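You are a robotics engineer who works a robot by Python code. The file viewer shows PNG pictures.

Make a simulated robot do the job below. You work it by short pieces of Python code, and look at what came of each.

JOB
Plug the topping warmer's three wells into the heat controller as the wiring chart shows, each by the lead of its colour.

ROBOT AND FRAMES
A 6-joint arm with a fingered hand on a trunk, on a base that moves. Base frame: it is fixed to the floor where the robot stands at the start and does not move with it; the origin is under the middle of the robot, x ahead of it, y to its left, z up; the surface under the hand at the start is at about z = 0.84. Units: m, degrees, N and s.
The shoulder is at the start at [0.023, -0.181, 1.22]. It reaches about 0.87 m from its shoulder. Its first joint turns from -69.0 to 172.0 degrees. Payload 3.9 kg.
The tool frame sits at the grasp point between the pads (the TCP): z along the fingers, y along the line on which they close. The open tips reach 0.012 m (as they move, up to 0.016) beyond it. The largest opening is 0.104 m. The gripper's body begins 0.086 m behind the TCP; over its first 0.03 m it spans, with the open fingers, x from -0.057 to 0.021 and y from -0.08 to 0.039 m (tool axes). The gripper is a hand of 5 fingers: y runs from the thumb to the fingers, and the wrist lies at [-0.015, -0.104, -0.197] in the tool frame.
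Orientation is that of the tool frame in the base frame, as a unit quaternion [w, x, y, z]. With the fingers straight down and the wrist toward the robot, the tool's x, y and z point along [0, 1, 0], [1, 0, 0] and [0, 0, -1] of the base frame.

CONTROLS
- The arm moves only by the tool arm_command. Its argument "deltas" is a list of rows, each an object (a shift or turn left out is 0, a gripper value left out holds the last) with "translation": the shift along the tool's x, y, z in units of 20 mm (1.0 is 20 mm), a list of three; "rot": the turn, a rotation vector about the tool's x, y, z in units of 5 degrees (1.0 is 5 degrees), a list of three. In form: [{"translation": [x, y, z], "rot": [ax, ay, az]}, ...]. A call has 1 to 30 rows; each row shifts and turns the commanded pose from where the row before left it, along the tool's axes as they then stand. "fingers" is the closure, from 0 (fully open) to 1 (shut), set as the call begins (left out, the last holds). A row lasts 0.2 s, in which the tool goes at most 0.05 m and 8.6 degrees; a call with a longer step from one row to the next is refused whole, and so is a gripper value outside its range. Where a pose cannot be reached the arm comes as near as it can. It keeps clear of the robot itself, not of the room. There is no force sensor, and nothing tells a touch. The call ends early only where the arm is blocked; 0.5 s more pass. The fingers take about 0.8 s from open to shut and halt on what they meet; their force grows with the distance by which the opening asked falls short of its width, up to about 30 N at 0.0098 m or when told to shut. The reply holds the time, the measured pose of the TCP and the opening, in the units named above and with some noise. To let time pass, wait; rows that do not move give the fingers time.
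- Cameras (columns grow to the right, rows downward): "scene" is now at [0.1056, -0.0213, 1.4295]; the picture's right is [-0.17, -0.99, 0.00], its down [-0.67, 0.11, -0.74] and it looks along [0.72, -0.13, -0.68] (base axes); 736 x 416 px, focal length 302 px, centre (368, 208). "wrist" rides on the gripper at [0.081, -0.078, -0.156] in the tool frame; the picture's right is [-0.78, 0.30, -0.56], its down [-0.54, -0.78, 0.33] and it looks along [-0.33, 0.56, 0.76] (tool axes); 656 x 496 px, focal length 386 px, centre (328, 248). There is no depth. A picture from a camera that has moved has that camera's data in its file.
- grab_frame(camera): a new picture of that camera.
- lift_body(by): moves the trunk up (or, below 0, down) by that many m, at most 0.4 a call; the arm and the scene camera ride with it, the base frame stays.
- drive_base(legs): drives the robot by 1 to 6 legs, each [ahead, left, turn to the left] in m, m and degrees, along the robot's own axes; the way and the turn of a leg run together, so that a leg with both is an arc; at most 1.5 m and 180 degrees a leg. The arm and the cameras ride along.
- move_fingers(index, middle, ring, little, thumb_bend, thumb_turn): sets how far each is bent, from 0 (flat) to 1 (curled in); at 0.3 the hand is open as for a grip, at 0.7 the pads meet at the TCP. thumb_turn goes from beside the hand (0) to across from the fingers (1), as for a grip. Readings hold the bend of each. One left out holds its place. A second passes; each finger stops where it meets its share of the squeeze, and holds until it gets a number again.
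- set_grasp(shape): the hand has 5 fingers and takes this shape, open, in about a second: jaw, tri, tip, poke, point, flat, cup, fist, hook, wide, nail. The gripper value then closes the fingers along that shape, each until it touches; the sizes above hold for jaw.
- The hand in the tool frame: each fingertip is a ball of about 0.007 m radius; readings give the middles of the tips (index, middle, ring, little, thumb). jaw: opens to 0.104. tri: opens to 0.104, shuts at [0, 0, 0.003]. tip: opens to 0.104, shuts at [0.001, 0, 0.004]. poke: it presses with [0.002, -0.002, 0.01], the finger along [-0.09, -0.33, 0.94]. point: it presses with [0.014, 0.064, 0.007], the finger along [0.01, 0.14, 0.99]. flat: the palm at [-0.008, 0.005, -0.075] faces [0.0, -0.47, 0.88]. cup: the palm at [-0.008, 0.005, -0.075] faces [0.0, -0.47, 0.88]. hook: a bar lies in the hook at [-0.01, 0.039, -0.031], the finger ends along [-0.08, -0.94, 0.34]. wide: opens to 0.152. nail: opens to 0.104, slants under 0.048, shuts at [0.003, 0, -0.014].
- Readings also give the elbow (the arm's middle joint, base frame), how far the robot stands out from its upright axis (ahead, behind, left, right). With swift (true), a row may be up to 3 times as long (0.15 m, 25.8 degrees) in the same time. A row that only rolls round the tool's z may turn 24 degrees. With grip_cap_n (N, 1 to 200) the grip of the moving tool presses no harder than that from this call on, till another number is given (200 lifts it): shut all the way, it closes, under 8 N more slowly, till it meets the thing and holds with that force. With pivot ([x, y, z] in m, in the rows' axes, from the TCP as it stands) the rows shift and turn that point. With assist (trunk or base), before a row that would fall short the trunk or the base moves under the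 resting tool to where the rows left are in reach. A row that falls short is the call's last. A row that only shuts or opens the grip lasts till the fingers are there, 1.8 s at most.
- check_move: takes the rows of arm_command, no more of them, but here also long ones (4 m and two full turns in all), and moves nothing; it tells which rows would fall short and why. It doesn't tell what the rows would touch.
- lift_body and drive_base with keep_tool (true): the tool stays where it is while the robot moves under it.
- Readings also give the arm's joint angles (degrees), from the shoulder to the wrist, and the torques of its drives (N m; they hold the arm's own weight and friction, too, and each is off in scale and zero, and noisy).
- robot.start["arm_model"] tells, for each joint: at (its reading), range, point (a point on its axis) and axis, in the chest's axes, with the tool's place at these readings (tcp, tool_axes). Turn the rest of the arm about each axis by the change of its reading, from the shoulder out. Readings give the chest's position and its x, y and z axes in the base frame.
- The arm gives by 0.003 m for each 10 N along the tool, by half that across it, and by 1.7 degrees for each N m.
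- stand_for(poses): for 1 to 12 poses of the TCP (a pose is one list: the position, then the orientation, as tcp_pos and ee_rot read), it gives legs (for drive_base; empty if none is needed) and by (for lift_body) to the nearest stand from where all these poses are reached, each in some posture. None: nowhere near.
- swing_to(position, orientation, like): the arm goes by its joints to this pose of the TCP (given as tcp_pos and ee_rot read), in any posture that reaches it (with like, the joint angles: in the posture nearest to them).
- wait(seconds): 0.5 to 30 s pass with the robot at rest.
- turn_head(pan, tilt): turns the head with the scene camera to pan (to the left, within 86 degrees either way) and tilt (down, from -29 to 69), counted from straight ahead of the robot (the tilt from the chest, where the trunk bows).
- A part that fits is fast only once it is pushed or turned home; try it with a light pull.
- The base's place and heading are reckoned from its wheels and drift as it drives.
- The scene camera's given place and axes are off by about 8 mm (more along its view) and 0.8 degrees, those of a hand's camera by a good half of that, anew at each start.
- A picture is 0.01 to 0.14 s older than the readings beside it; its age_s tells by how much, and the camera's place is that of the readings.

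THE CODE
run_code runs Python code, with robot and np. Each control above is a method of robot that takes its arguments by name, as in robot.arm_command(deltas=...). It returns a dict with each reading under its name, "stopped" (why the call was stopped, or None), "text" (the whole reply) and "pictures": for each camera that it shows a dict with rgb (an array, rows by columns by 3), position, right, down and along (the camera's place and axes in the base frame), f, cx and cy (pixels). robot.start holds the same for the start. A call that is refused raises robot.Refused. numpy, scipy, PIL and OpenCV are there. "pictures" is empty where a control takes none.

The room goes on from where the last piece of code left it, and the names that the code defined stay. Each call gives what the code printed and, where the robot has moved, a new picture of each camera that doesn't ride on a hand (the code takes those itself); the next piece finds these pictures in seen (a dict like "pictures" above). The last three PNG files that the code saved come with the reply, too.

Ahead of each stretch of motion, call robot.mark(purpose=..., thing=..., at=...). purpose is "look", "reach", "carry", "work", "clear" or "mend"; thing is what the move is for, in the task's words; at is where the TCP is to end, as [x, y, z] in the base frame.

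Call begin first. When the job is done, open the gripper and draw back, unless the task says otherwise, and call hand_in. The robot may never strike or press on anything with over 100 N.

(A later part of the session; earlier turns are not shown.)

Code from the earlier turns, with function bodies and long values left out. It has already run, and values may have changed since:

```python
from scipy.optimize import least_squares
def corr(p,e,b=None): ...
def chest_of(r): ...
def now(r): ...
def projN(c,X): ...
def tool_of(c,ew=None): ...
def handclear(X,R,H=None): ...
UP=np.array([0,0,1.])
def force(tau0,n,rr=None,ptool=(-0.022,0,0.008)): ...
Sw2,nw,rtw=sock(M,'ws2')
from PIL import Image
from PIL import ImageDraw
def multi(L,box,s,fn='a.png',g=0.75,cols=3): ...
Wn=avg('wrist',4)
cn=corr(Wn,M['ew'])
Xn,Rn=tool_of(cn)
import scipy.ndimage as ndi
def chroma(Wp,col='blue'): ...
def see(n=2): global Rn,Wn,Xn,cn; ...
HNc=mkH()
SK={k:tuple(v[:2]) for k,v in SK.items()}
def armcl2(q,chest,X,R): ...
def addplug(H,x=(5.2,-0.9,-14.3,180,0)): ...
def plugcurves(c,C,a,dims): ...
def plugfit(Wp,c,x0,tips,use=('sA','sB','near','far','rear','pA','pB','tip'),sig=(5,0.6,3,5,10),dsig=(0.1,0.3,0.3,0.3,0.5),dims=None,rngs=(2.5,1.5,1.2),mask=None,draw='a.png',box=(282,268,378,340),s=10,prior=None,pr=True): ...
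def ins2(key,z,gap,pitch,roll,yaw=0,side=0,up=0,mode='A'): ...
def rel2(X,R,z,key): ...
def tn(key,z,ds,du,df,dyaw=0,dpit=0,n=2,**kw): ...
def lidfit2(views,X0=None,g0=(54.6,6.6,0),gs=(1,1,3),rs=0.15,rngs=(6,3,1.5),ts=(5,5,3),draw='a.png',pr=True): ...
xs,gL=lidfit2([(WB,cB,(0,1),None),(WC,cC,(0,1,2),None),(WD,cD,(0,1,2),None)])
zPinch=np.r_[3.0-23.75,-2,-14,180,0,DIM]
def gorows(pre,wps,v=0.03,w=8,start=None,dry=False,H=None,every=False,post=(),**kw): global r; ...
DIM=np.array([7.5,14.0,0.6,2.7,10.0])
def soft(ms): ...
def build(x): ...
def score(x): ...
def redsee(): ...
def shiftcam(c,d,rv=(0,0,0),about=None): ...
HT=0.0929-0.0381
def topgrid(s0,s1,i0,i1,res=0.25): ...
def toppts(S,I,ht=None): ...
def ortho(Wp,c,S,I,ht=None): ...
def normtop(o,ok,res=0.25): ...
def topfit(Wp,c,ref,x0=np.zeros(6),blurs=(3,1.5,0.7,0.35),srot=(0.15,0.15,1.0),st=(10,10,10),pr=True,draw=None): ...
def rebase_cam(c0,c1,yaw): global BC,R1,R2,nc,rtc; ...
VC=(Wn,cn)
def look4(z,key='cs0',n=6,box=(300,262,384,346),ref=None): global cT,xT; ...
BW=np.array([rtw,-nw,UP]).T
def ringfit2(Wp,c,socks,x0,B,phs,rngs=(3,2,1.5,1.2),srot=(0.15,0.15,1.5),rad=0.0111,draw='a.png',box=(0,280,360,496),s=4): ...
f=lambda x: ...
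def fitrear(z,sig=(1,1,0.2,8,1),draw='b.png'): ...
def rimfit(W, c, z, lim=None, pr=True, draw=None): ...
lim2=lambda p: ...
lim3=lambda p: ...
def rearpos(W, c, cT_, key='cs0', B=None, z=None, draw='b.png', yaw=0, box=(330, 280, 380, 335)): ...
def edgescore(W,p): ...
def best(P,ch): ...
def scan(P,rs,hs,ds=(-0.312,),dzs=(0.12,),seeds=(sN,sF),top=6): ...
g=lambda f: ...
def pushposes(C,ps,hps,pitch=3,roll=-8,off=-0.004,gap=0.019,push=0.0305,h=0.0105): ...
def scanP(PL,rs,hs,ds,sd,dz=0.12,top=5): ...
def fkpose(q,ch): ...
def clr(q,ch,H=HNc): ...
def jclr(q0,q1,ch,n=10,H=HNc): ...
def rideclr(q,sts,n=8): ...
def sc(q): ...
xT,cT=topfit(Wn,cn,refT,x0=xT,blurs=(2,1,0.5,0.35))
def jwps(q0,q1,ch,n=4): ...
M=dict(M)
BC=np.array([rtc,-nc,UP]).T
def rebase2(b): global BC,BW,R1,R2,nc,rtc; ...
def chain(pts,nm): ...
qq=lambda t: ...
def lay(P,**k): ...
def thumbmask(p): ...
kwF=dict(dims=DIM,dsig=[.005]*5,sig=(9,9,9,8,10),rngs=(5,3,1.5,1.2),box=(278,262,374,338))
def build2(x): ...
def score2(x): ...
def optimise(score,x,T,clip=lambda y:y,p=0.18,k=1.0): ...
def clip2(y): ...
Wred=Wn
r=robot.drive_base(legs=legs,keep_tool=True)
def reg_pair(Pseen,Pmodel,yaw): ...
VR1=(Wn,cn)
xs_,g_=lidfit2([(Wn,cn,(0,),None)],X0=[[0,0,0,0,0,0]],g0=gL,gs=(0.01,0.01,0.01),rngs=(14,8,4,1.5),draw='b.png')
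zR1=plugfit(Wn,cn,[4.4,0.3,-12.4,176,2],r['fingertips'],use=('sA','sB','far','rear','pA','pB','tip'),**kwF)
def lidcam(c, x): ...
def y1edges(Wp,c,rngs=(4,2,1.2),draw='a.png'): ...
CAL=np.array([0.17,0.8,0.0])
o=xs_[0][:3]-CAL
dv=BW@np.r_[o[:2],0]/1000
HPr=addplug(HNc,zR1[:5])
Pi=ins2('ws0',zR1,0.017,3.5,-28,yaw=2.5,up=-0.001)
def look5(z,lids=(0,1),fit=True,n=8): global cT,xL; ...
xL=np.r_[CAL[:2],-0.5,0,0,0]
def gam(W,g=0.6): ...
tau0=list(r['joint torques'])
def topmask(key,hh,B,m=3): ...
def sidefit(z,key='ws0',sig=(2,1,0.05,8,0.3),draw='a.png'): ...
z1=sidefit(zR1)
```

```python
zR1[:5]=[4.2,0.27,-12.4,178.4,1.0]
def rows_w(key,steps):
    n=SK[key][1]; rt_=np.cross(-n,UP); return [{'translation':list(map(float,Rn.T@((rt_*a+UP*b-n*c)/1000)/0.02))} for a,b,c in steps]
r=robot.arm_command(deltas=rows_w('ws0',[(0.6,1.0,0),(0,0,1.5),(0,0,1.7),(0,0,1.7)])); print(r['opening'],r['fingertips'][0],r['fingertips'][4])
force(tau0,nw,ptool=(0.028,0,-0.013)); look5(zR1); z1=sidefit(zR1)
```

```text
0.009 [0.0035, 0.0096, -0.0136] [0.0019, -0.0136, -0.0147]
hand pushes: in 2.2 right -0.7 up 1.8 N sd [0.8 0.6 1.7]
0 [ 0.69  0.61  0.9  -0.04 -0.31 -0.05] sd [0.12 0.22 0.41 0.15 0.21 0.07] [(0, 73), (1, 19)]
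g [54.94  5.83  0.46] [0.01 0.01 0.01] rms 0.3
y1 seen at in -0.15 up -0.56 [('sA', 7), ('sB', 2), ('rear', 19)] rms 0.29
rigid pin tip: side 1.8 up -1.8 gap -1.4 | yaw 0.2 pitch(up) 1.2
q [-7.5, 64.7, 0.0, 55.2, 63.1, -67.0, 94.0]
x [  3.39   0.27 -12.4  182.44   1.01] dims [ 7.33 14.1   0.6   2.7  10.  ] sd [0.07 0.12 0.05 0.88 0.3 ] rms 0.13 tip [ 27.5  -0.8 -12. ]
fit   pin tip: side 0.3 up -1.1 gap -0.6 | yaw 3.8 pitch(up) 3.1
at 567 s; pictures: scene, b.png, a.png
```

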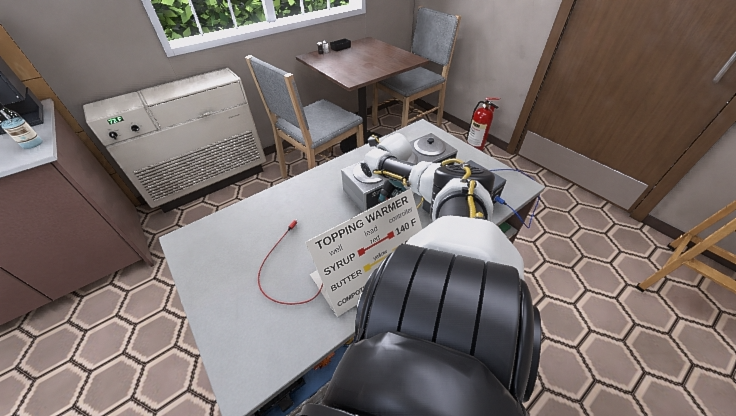

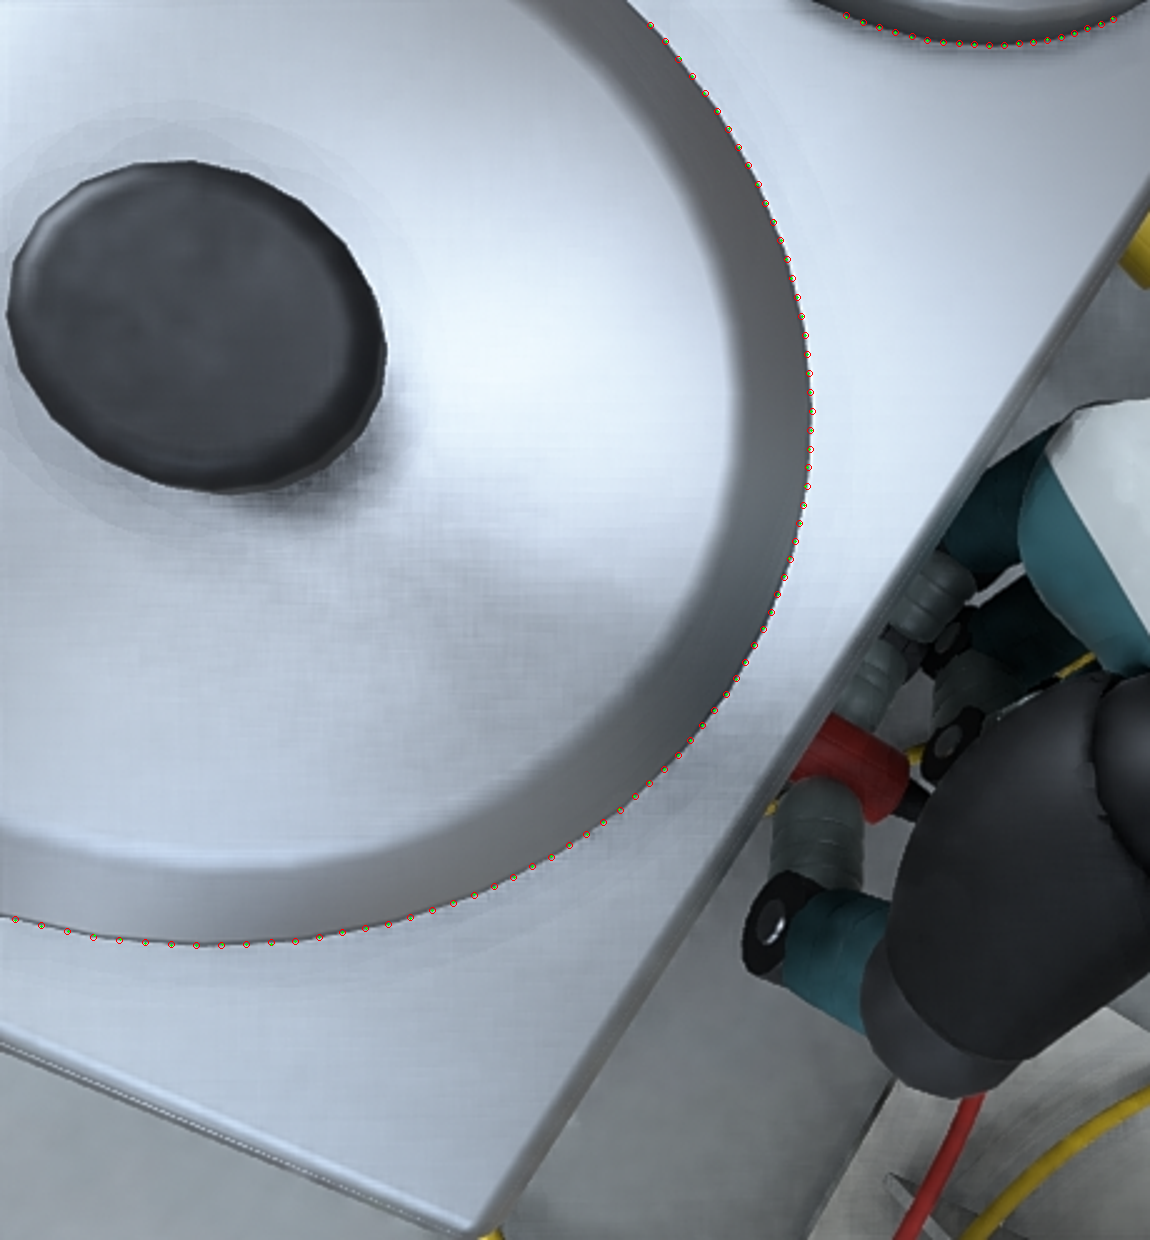

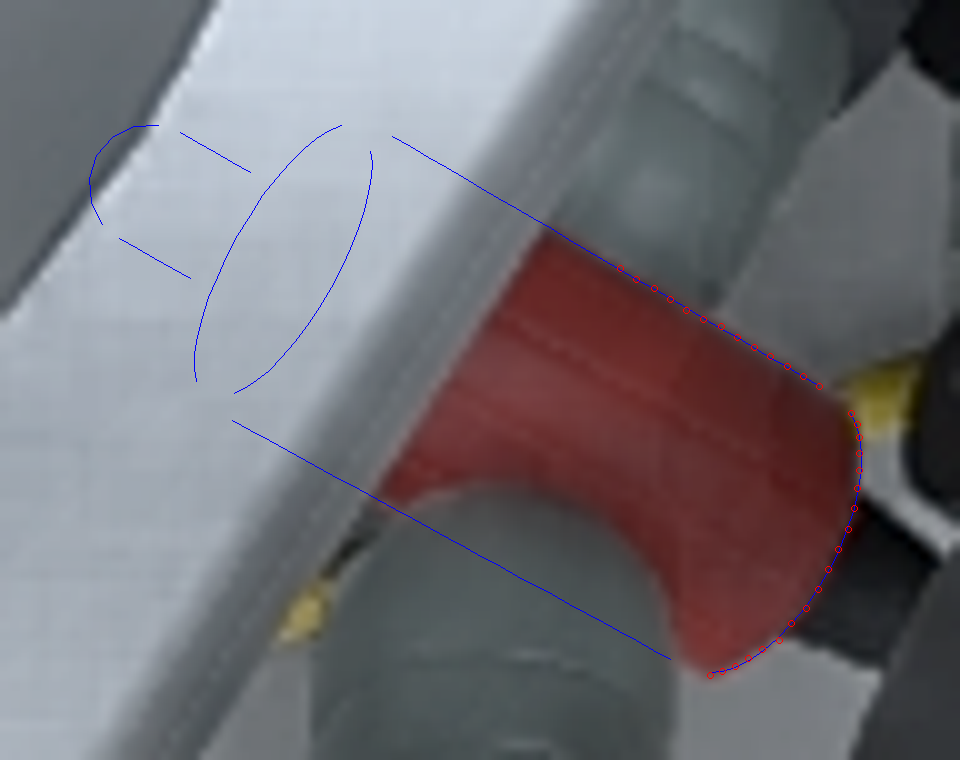

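```python
VR3=(Wn,cn,cT)
r=robot.arm_command(deltas=rows_w('ws0',[(-1.0,0.2,1.0),(-1.0,0.2,1.0),(0,0,1.0)])); print(r['opening'],r['fingertips'][0],r['fingertips'][4])
force(tau0,nw,ptool=(0.028,0,-0.013)); look5(zR1); z1=sidefit(zR1)
```

```text
0.0093 [0.0031, 0.01, -0.0138] [0.0019, -0.0136, -0.0147]
hand pushes: in 4.6 right -2.4 up 2.2 N sd [0.8 0.6 1.6]
0 [ 0.8   0.85  0.7  -0.03 -0.22 -0.04] sd [0.12 0.2  0.38 0.15 0.19 0.06] [(0, 75), (1, 21)]
g [54.94  5.83  0.46] [0.01 0.01 0.01] rms 0.31
y1 seen at in -0.08 up -0.44 [('sA', 6), ('sB', 1), ('rear', 19)] rms 0.26
rigid pin tip: side 0.7 up -0.8 gap -3.2 | yaw 0.1 pitch(up) 1.2
q [-6.4, 64.4, 0.0, 54.9, 62.3, -67.7, 94.0]
x [  3.05   0.69 -12.4  179.31   1.  ] dims [ 7.33 14.1   0.6   2.7  10.  ] sd [0.08 0.16 0.05 1.13 0.3 ] rms 0.22 tip [ 27.1   1.  -12. ]
fit   pin tip: side 0.7 up -0.9 gap -2.0 | yaw 0.9 pitch(up) 1.6
at 568 s; pictures: scene, b.png, a.png
```

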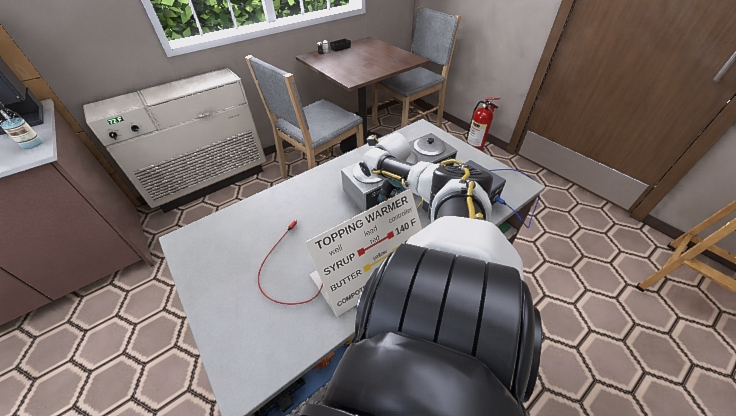

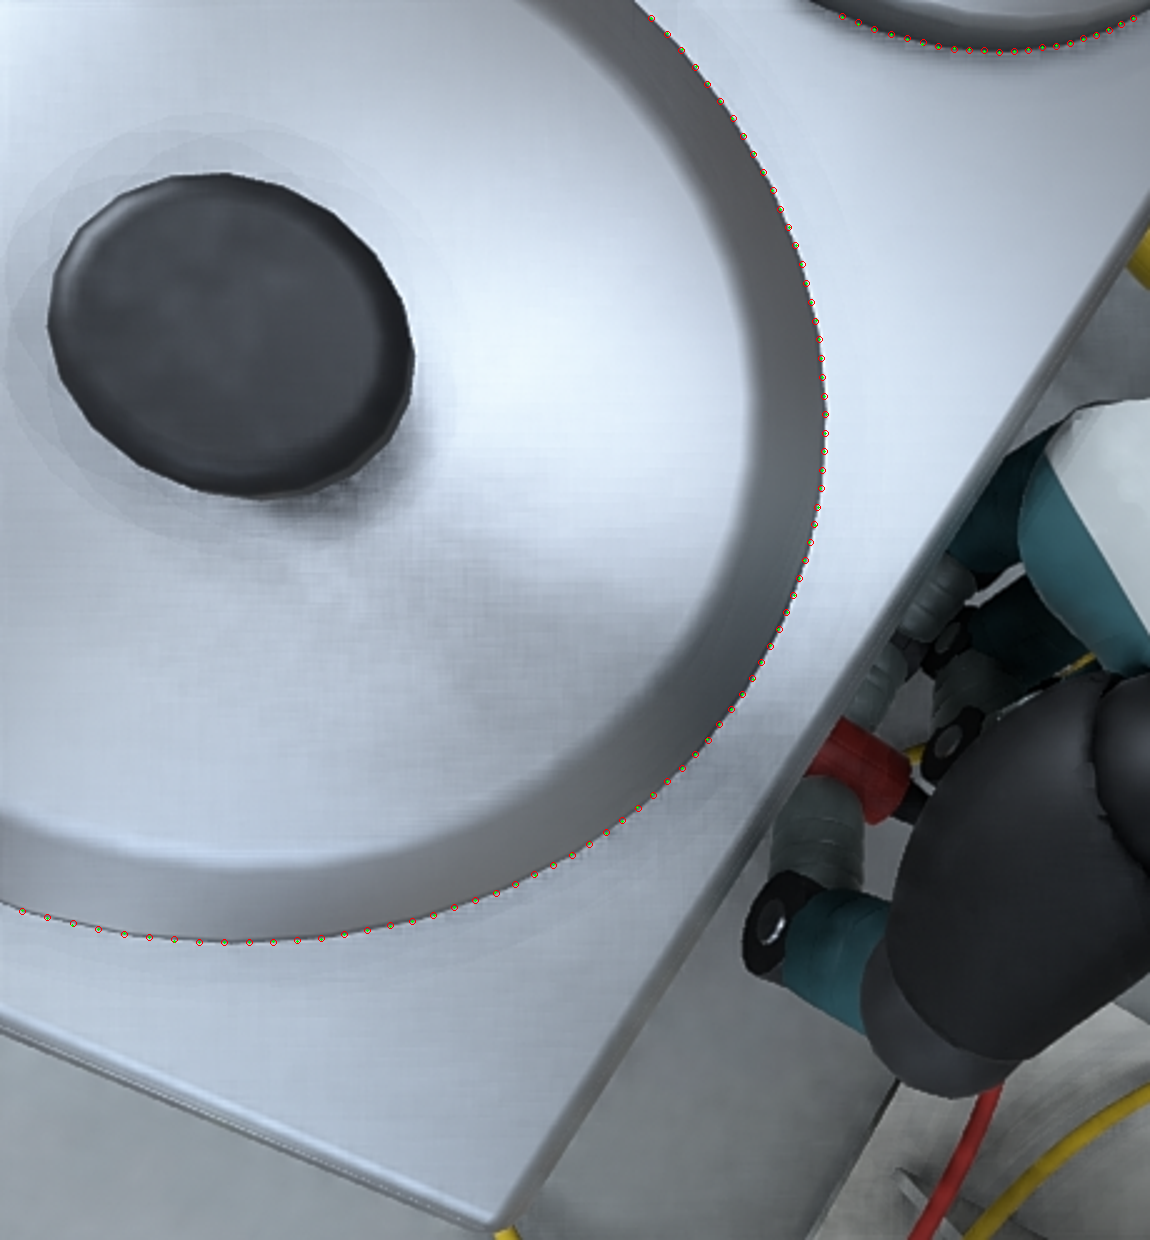

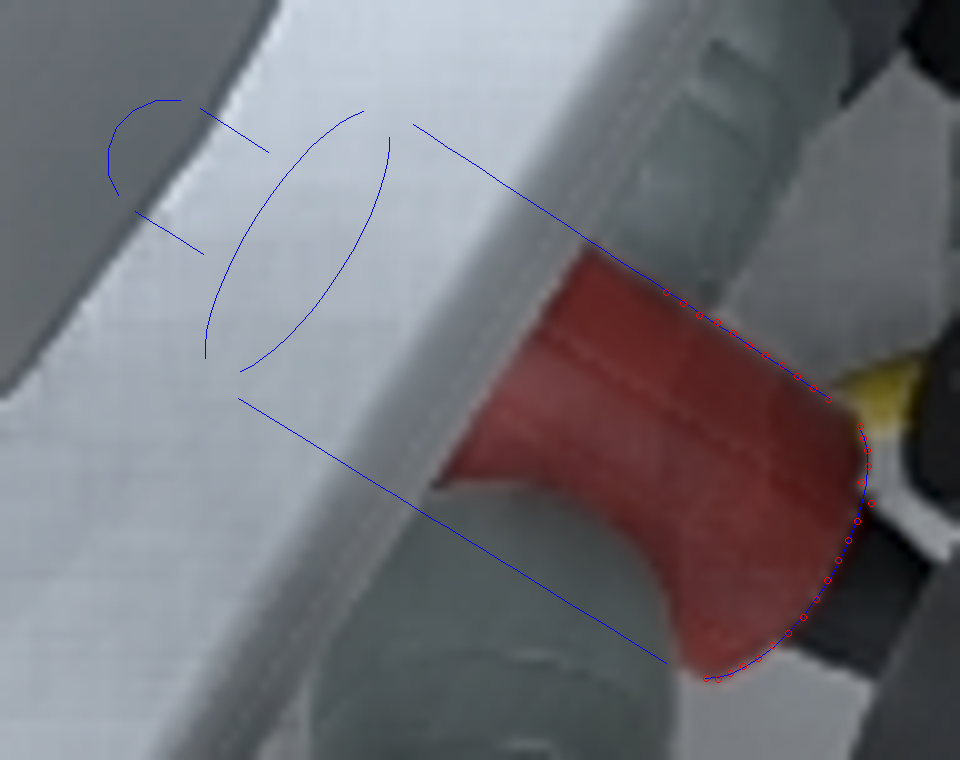

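```python
r=robot.arm_command(deltas=rows_w('ws0',[(-0.3,0,1.7),(-0.3,0,1.7),(-0.3,0,1.7)])); print(r['opening'],r['fingertips'][0],r['fingertips'][4])
force(tau0,nw,ptool=(0.028,0,-0.013)); look5(zR1); z1=sidefit(zR1)
```

```text
0.0092 [0.0024, 0.0108, -0.0135] [0.0016, -0.0141, -0.0155]
hand pushes: in 10.6 right -2.4 up 1.0 N sd [0.8 0.6 1.6]
0 [ 1.76  0.74  1.17 -0.05 -0.31  0.05] sd [0.12 0.19 0.33 0.16 0.17 0.05] [(0, 77), (1, 25)]
g [54.94  5.83  0.46] [0.01 0.01 0.01] rms 0.3
y1 seen at in -0.04 up -0.62 [('sA', 4), ('sB', 0), ('rear', 19)] rms 0.24
rigid pin tip: side 0.6 up -1.5 gap -6.1 | yaw 0.0 pitch(up) 1.0
q [-2.1, 62.7, 0.0, 51.7, 59.4, -69.1, 91.8]
x [  1.16   0.98 -12.4  179.52   1.01] dims [ 7.33 14.1   0.6   2.7  10.  ] sd [0.1  0.27 0.05 1.66 0.3 ] rms 0.30 tip [ 25.3   1.2 -12. ]
fit   pin tip: side 0.9 up -1.7 gap -3.1 | yaw 1.0 pitch(up) 1.5
at 569 s; pictures: scene, b.png, a.png
```

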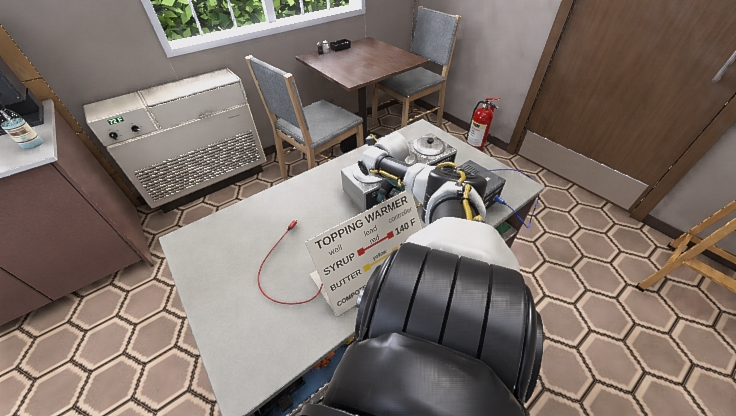

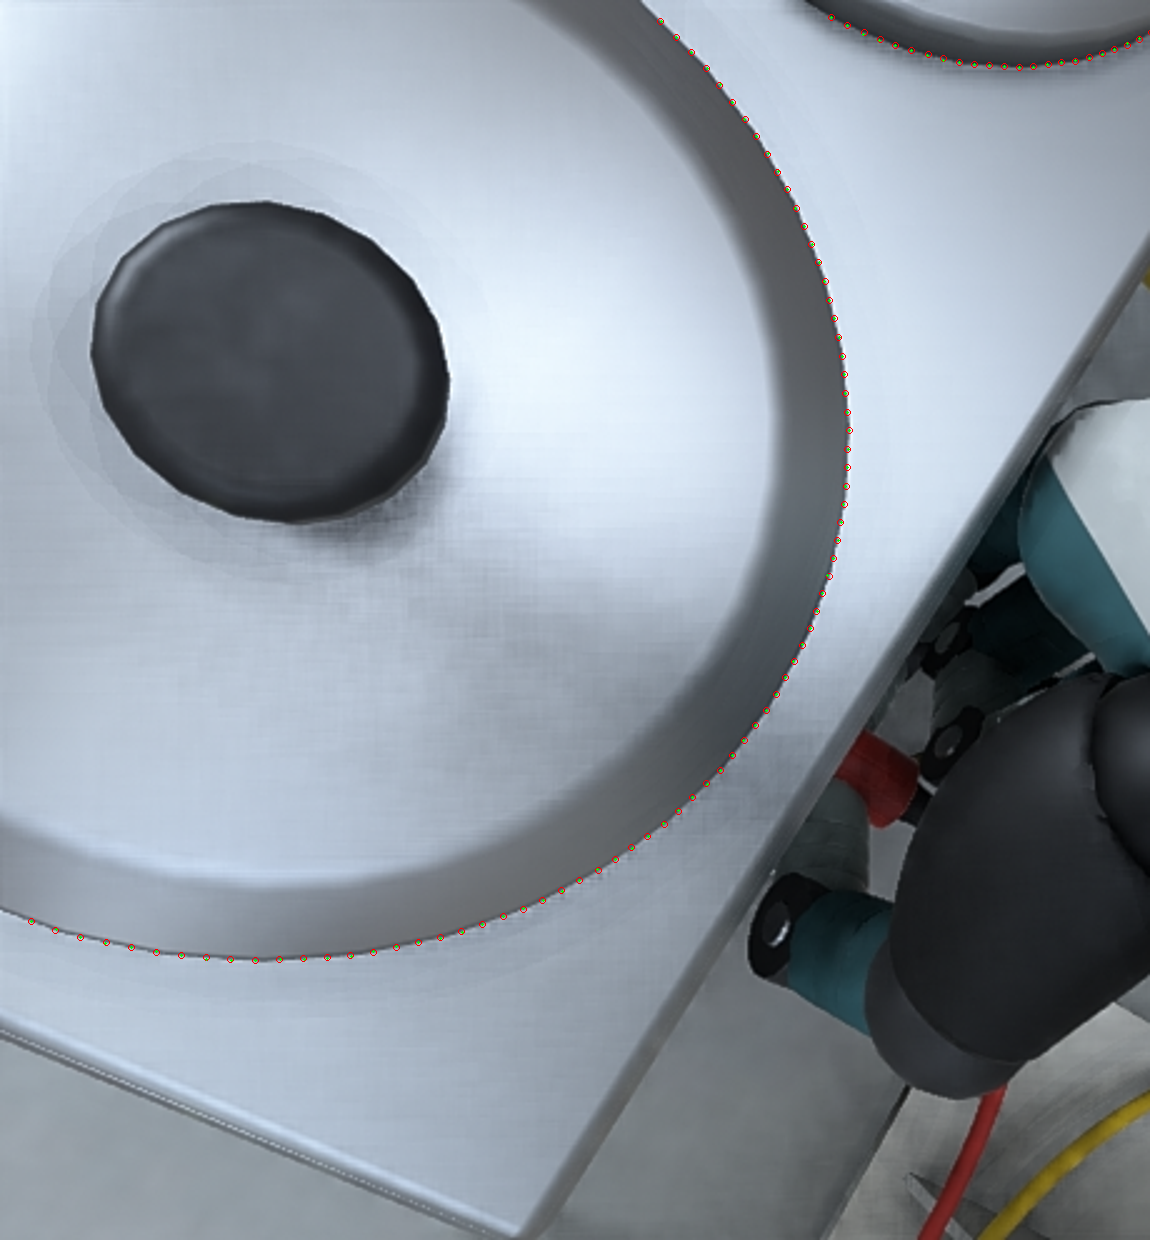

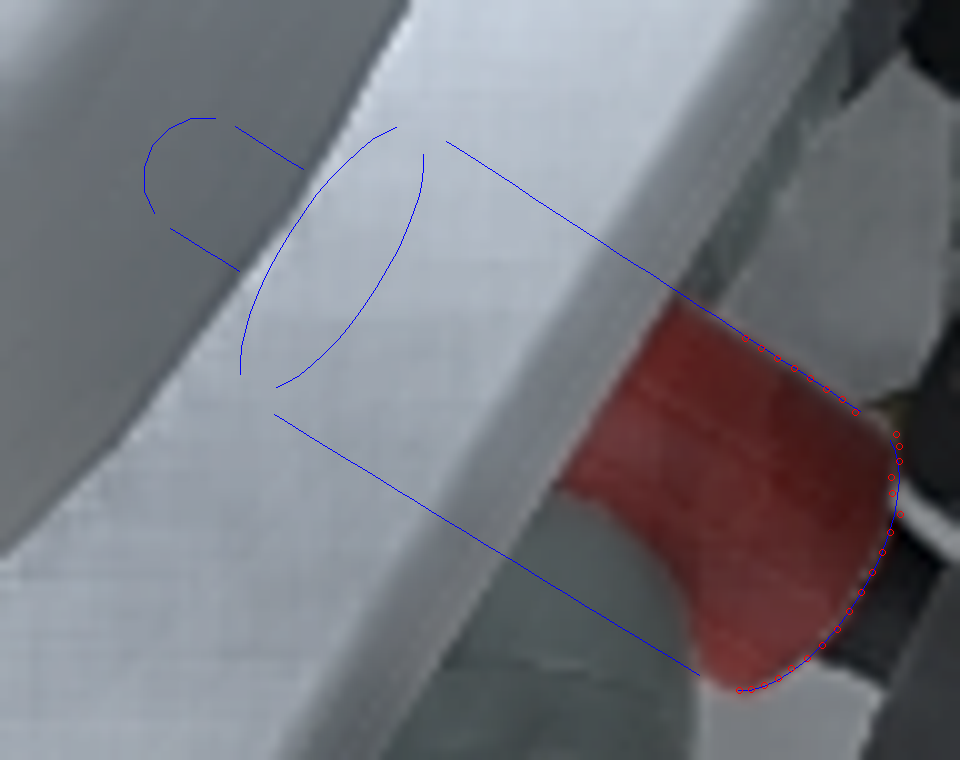

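```python
tn('ws0',zPinch,-0.8,0.3,4.0,dpit=2.0,n=3,grip_cap_n=14.5)
force(tau0,nw,ptool=(0.028,0,-0.013)); look5(zR1); z1=sidefit(z1); print(handclear(*tool_of(cT),HNc))
```

```text
570.0 None 0.0091 [7.71, 22.45, 0.13, 3.25, -0.84, 2.32, 0.14] [0.0024, 0.0108, -0.0135] [0.002, -0.0125, -0.0162] []
hand pushes: in 9.9 right -3.0 up 1.2 N sd [0.9 0.6 1.7]
0 [-0.07 -0.1   2.6  -0.04 -0.22 -0.29] sd [0.11 0.18 0.29 0.15 0.15 0.05] [(0, 80), (1, 27)]
g [54.94  5.83  0.46] [0.01 0.01 0.01] rms 0.28
y1 seen at in 0.36 up -1.21 [('sA', 4), ('sB', 0), ('rear', 19)] rms 0.24
rigid pin tip: side -1.0 up -1.7 gap -11.7 | yaw -0.1 pitch(up) 3.2
q [-5.0, 63.5, 0.0, 53.8, 61.2, -66.0, 93.7]
x [  1.03   1.5  -12.4  179.39   0.99] dims [ 7.33 14.1   0.6   2.7  10.  ] sd [0.1  0.33 0.05 1.95 0.3 ] rms 0.32 tip [ 25.1   1.8 -12. ]
fit   pin tip: side -0.2 up -2.4 gap -8.6 | yaw 0.7 pitch(up) 3.7
{'camera': ('lids', 60), 'flange': ('warmer', 59), 'index': ('warmer', 2), 'little': ('warmer', 49), 'middle': ('warmer', 19), 'palm': ('warmer', 0), 'ring': ('warmer', 36), 'thumb': ('warmer', 3)}
at 570 s; pictures: scene, b.png, a.png
```

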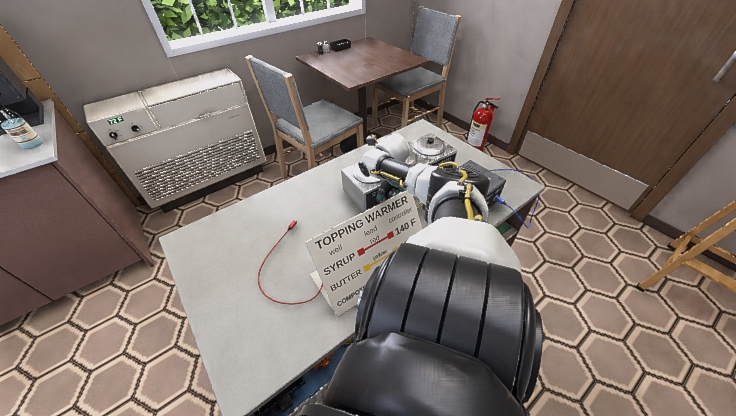

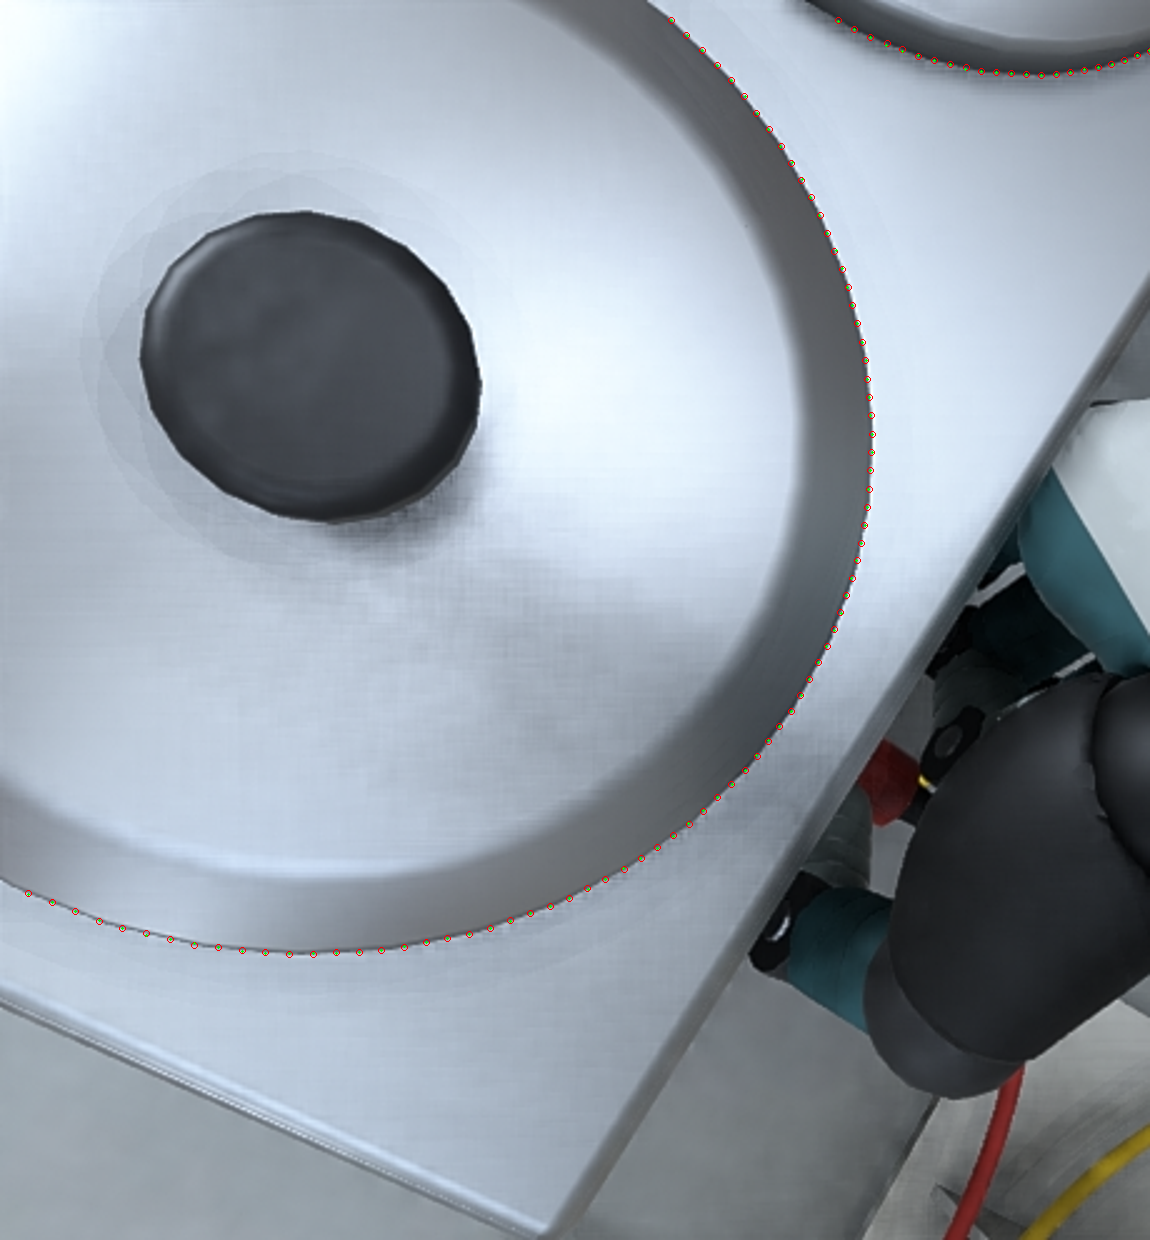

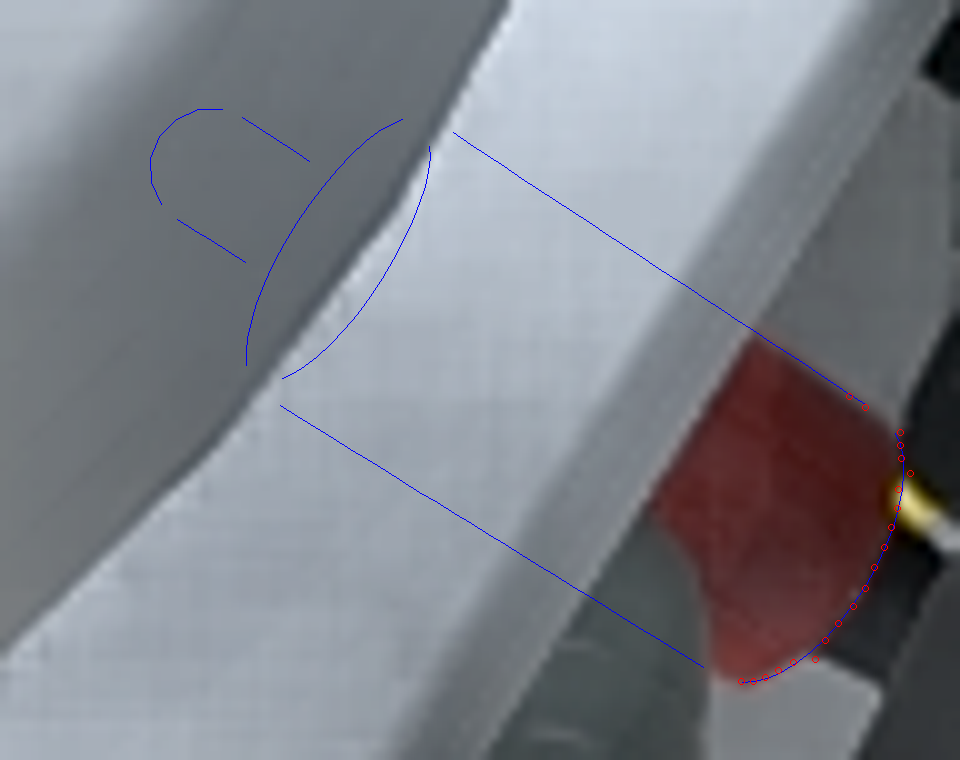

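```python
COL='red'
def redstand(W,c,cT_,key='ws0',B=None,draw='a.png',up=0.0,box=(335,280,385,335)):
    B=BW if B is None else B; S,n=SK[key]; ch=ndi.gaussian_filter(chroma(W,'red'),0.4); x=np.array([0.,0.])
    cur=lambda x:plugcurves(cT_,S+n*(0.014+x[0]/1000)+B[:,0]*x[1]/1000+UP*up/1000,-n,DIM)['rear'][1:-1]
    x=np.array(max(((g_,s_) for g_ in np.arange(-2,10,0.25) for s_ in np.arange(-4,4,0.25)),key=lambda x:edgescore(W,projN(cT_,cur(x)))),float)
    for it in range(2):
        p=projN(cT_,cur(x)); t=np.gradient(p,axis=0); t/=np.linalg.norm(t,axis=1)[:,None]; n_=np.c_[-t[:,1],t[:,0]]; n_*=np.sign(n_@np.array([0.87,0.5]))[:,None]
        ss=np.arange(-3,3.01,0.125); Q=[]; ok=[]
        for pi,ni in zip(p,n_):
            v=ndi.map_coordinates(ch,(pi+ss[:,None]*ni-0.5).T[::-1],order=1); hi,lo=v[:8].mean(),v[-8:].mean(); j=np.where(v<(hi+lo)/2)[0]
            ok.append(hi-lo>12 and len(j)>0); Q.append(pi+ss[j[0] if len(j) else 0]*ni)
        Q=np.array(Q); ok=np.array(ok); x=least_squares(lambda x:((projN(cT_,cur(x))-Q)*n_).sum(1)[ok]/0.4,x+1e-3,loss='soft_l1').x
    print('red face stands off %.2f mm, rear side %.1f (n %d)'%(*x,ok.sum()))
    if draw:
        s=16; I_=Image.fromarray((255*(W['rgb']/255.)**0.55).astype(np.uint8)).crop(box).resize(((box[2]-box[0])*s,(box[3]-box[1])*s),Image.BICUBIC); d=ImageDraw.Draw(I_); d.line([tuple(v) for v in (projN(cT_,cur(x))-np.array(box[:2]))*s],fill='cyan'); I_.save(draw)
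    return x
def y1cam():
    y=y1edges(Wn,cT,draw=None); return shiftcam(cT,-BW@np.r_[0,y[0],y[1]]/1000)
redstand(Wn,cn,cT); redstand(Wn,cn,y1cam(),up=-0.7)
redstand(*VR3,draw=None)
```

```text
red face stands off -0.53 mm, rear side 0.1 (n 16)
y1 seen at in 0.36 up -1.21 [('sA', 4), ('sB', 0), ('rear', 19)] rms 0.24
red face stands off 0.73 mm, rear side 0.1 (n 16)
red face stands off 8.01 mm, rear side 2.2 (n 16)
at 570 s; pictures: a.png
```

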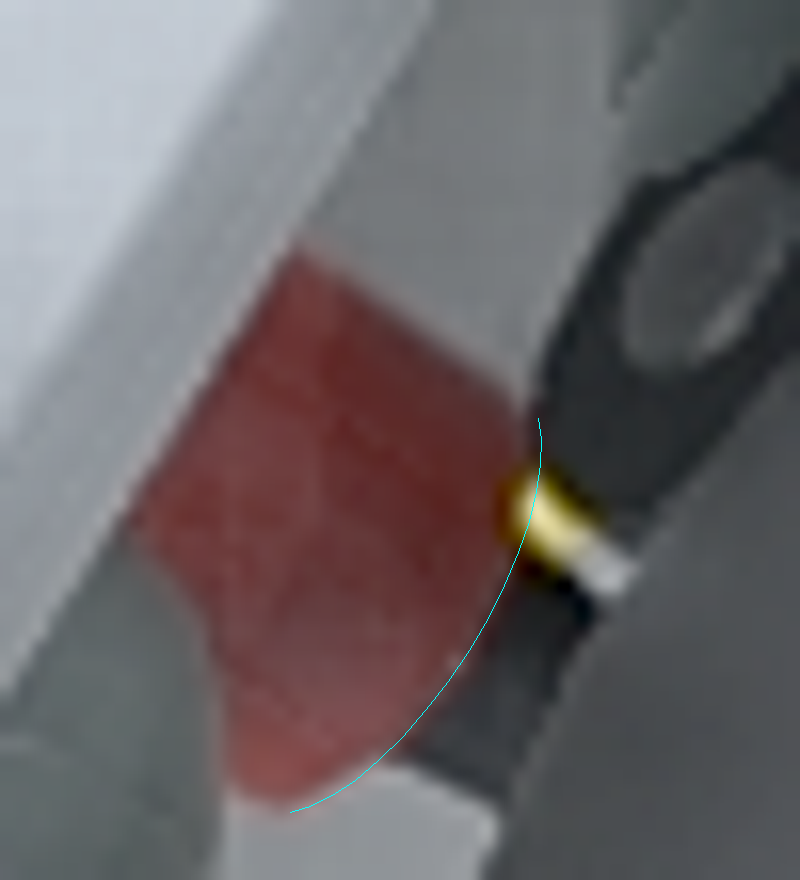

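```python
VR4=(Wn,cn,cT)
tn('ws0',zPinch,0.3,0.6,1.8,dpit=1.5,n=2)
force(tau0,nw,ptool=(0.028,0,-0.013)); look5(zR1); print(handclear(*tool_of(cT),HNc),armcl2(np.array(r['joint angles']),chest_of(r),*now(r)))
redstand(Wn,cn,cT,draw=None); redstand(Wn,cn,y1cam(),up=-0.7)
```

```text
570.7 None 0.009 [8.47, 23.19, 0.24, 2.98, -1.17, 2.52, 0.19] [0.0024, 0.0108, -0.0135] [0.002, -0.0125, -0.0162] []
hand pushes: in 10.7 right -2.2 up 2.1 N sd [0.9 0.6 1.7]
0 [ 0.68 -0.88  1.19 -0.04 -0.44  0.01] sd [0.11 0.18 0.31 0.15 0.16 0.05] [(0, 80), (1, 28)]
g [54.94  5.83  0.46] [0.01 0.01 0.01] rms 0.3
y1 seen at in 0.10 up -0.78 [('sA', 7), ('sB', 2), ('rear', 19)] rms 0.28
rigid pin tip: side -1.0 up -1.5 gap -11.3 | yaw 0.2 pitch(up) 4.4
q [-7.5, 64.3, 0.0, 55.5, 62.4, -63.7, 95.0]
{'camera': ('lids', 62), 'flange': ('chart', 58), 'index': ('warmer', 2), 'little': ('ctrl', 48), 'middle': ('warmer', 19), 'palm': ('warmer', 2), 'ring': ('warmer', 36), 'thumb': ('warmer', 5)} (0.035, 'chart', 'bracket')
red face stands off -0.09 mm, rear side -0.0 (n 16)
y1 seen at in 0.10 up -0.78 [('sA', 7), ('sB', 2), ('rear', 19)] rms 0.28
red face stands off 0.69 mm, rear side 0.0 (n 16)
at 571 s; pictures: scene, b.png, a.png
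```

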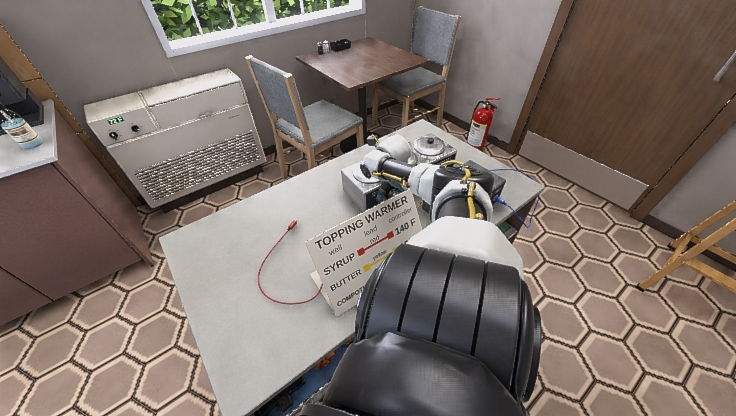

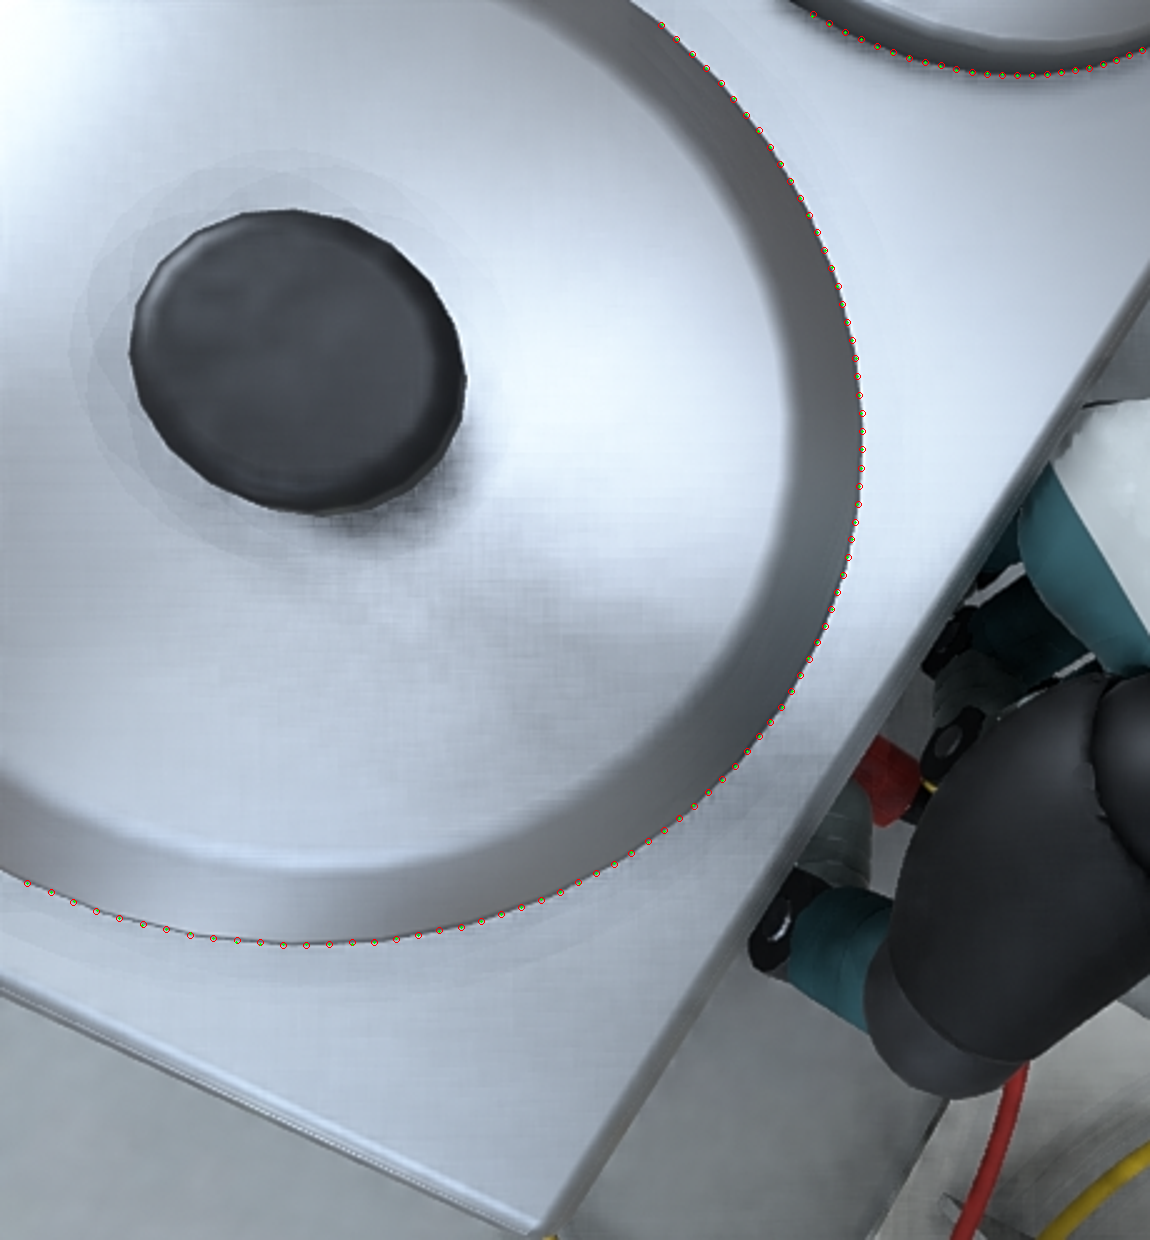

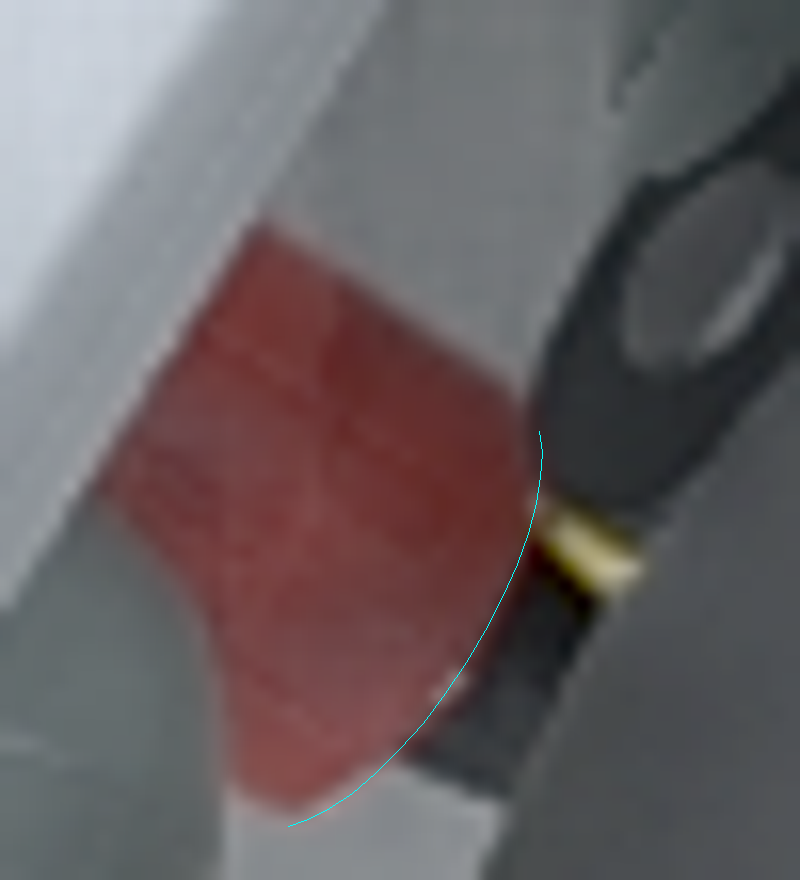

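```python
robot.mark(purpose='work',thing='light pull on the red plug in the SYRUP socket',at=[float(v) for v in now(r)[0]+nw*0.005])
tn('ws0',zPinch,1.5,0.2,-12.0,n=4)
force(tau0,nw,ptool=(0.028,0,-0.013)); look5(zR1); print(r['fingertips'])
redstand(Wn,cn,cT,draw=None); redstand(Wn,cn,y1cam(),up=-0.7,box=(325,275,375,330))
```

```text
571.8 None 0.0086 [1.79, 18.64, 0.21, 0.5, -0.62, -1.13, -0.1] [0.0024, 0.0108, -0.0135] [0.0047, -0.0132, -0.0151] []
hand pushes: in -6.9 right -1.5 up 2.5 N sd [1.  0.6 1.9]
0 [ 1.58  0.01  0.96 -0.04 -0.23  0.01] sd [0.1  0.19 0.32 0.15 0.16 0.05] [(0, 78), (1, 25)]
g [54.94  5.83  0.46] [0.01 0.01 0.01] rms 0.29
y1 seen at in -0.07 up -0.42 [('sA', 9), ('sB', 5), ('rear', 19)] rms 0.27
rigid pin tip: side -1.4 up 1.1 gap -8.1 | yaw 0.6 pitch(up) 4.8
q [-15.6, 68.0, 0.0, 60.8, 67.5, -60.1, 98.9]
[[0.0024, 0.0108, -0.0135], [-0.0079, -0.0023, -0.0588], [-0.0259, -0.0038, -0.0661], [-0.0371, -0.0053, -0.0707], [0.0047, -0.0132, -0.0151]]
red face stands off 0.85 mm, rear side -0.8 (n 15)
y1 seen at in -0.07 up -0.42 [('sA', 9), ('sB', 5), ('rear', 19)] rms 0.27
red face stands off 1.26 mm, rear side -0.7 (n 15)
at 572 s; pictures: scene, b.png, a.png
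```

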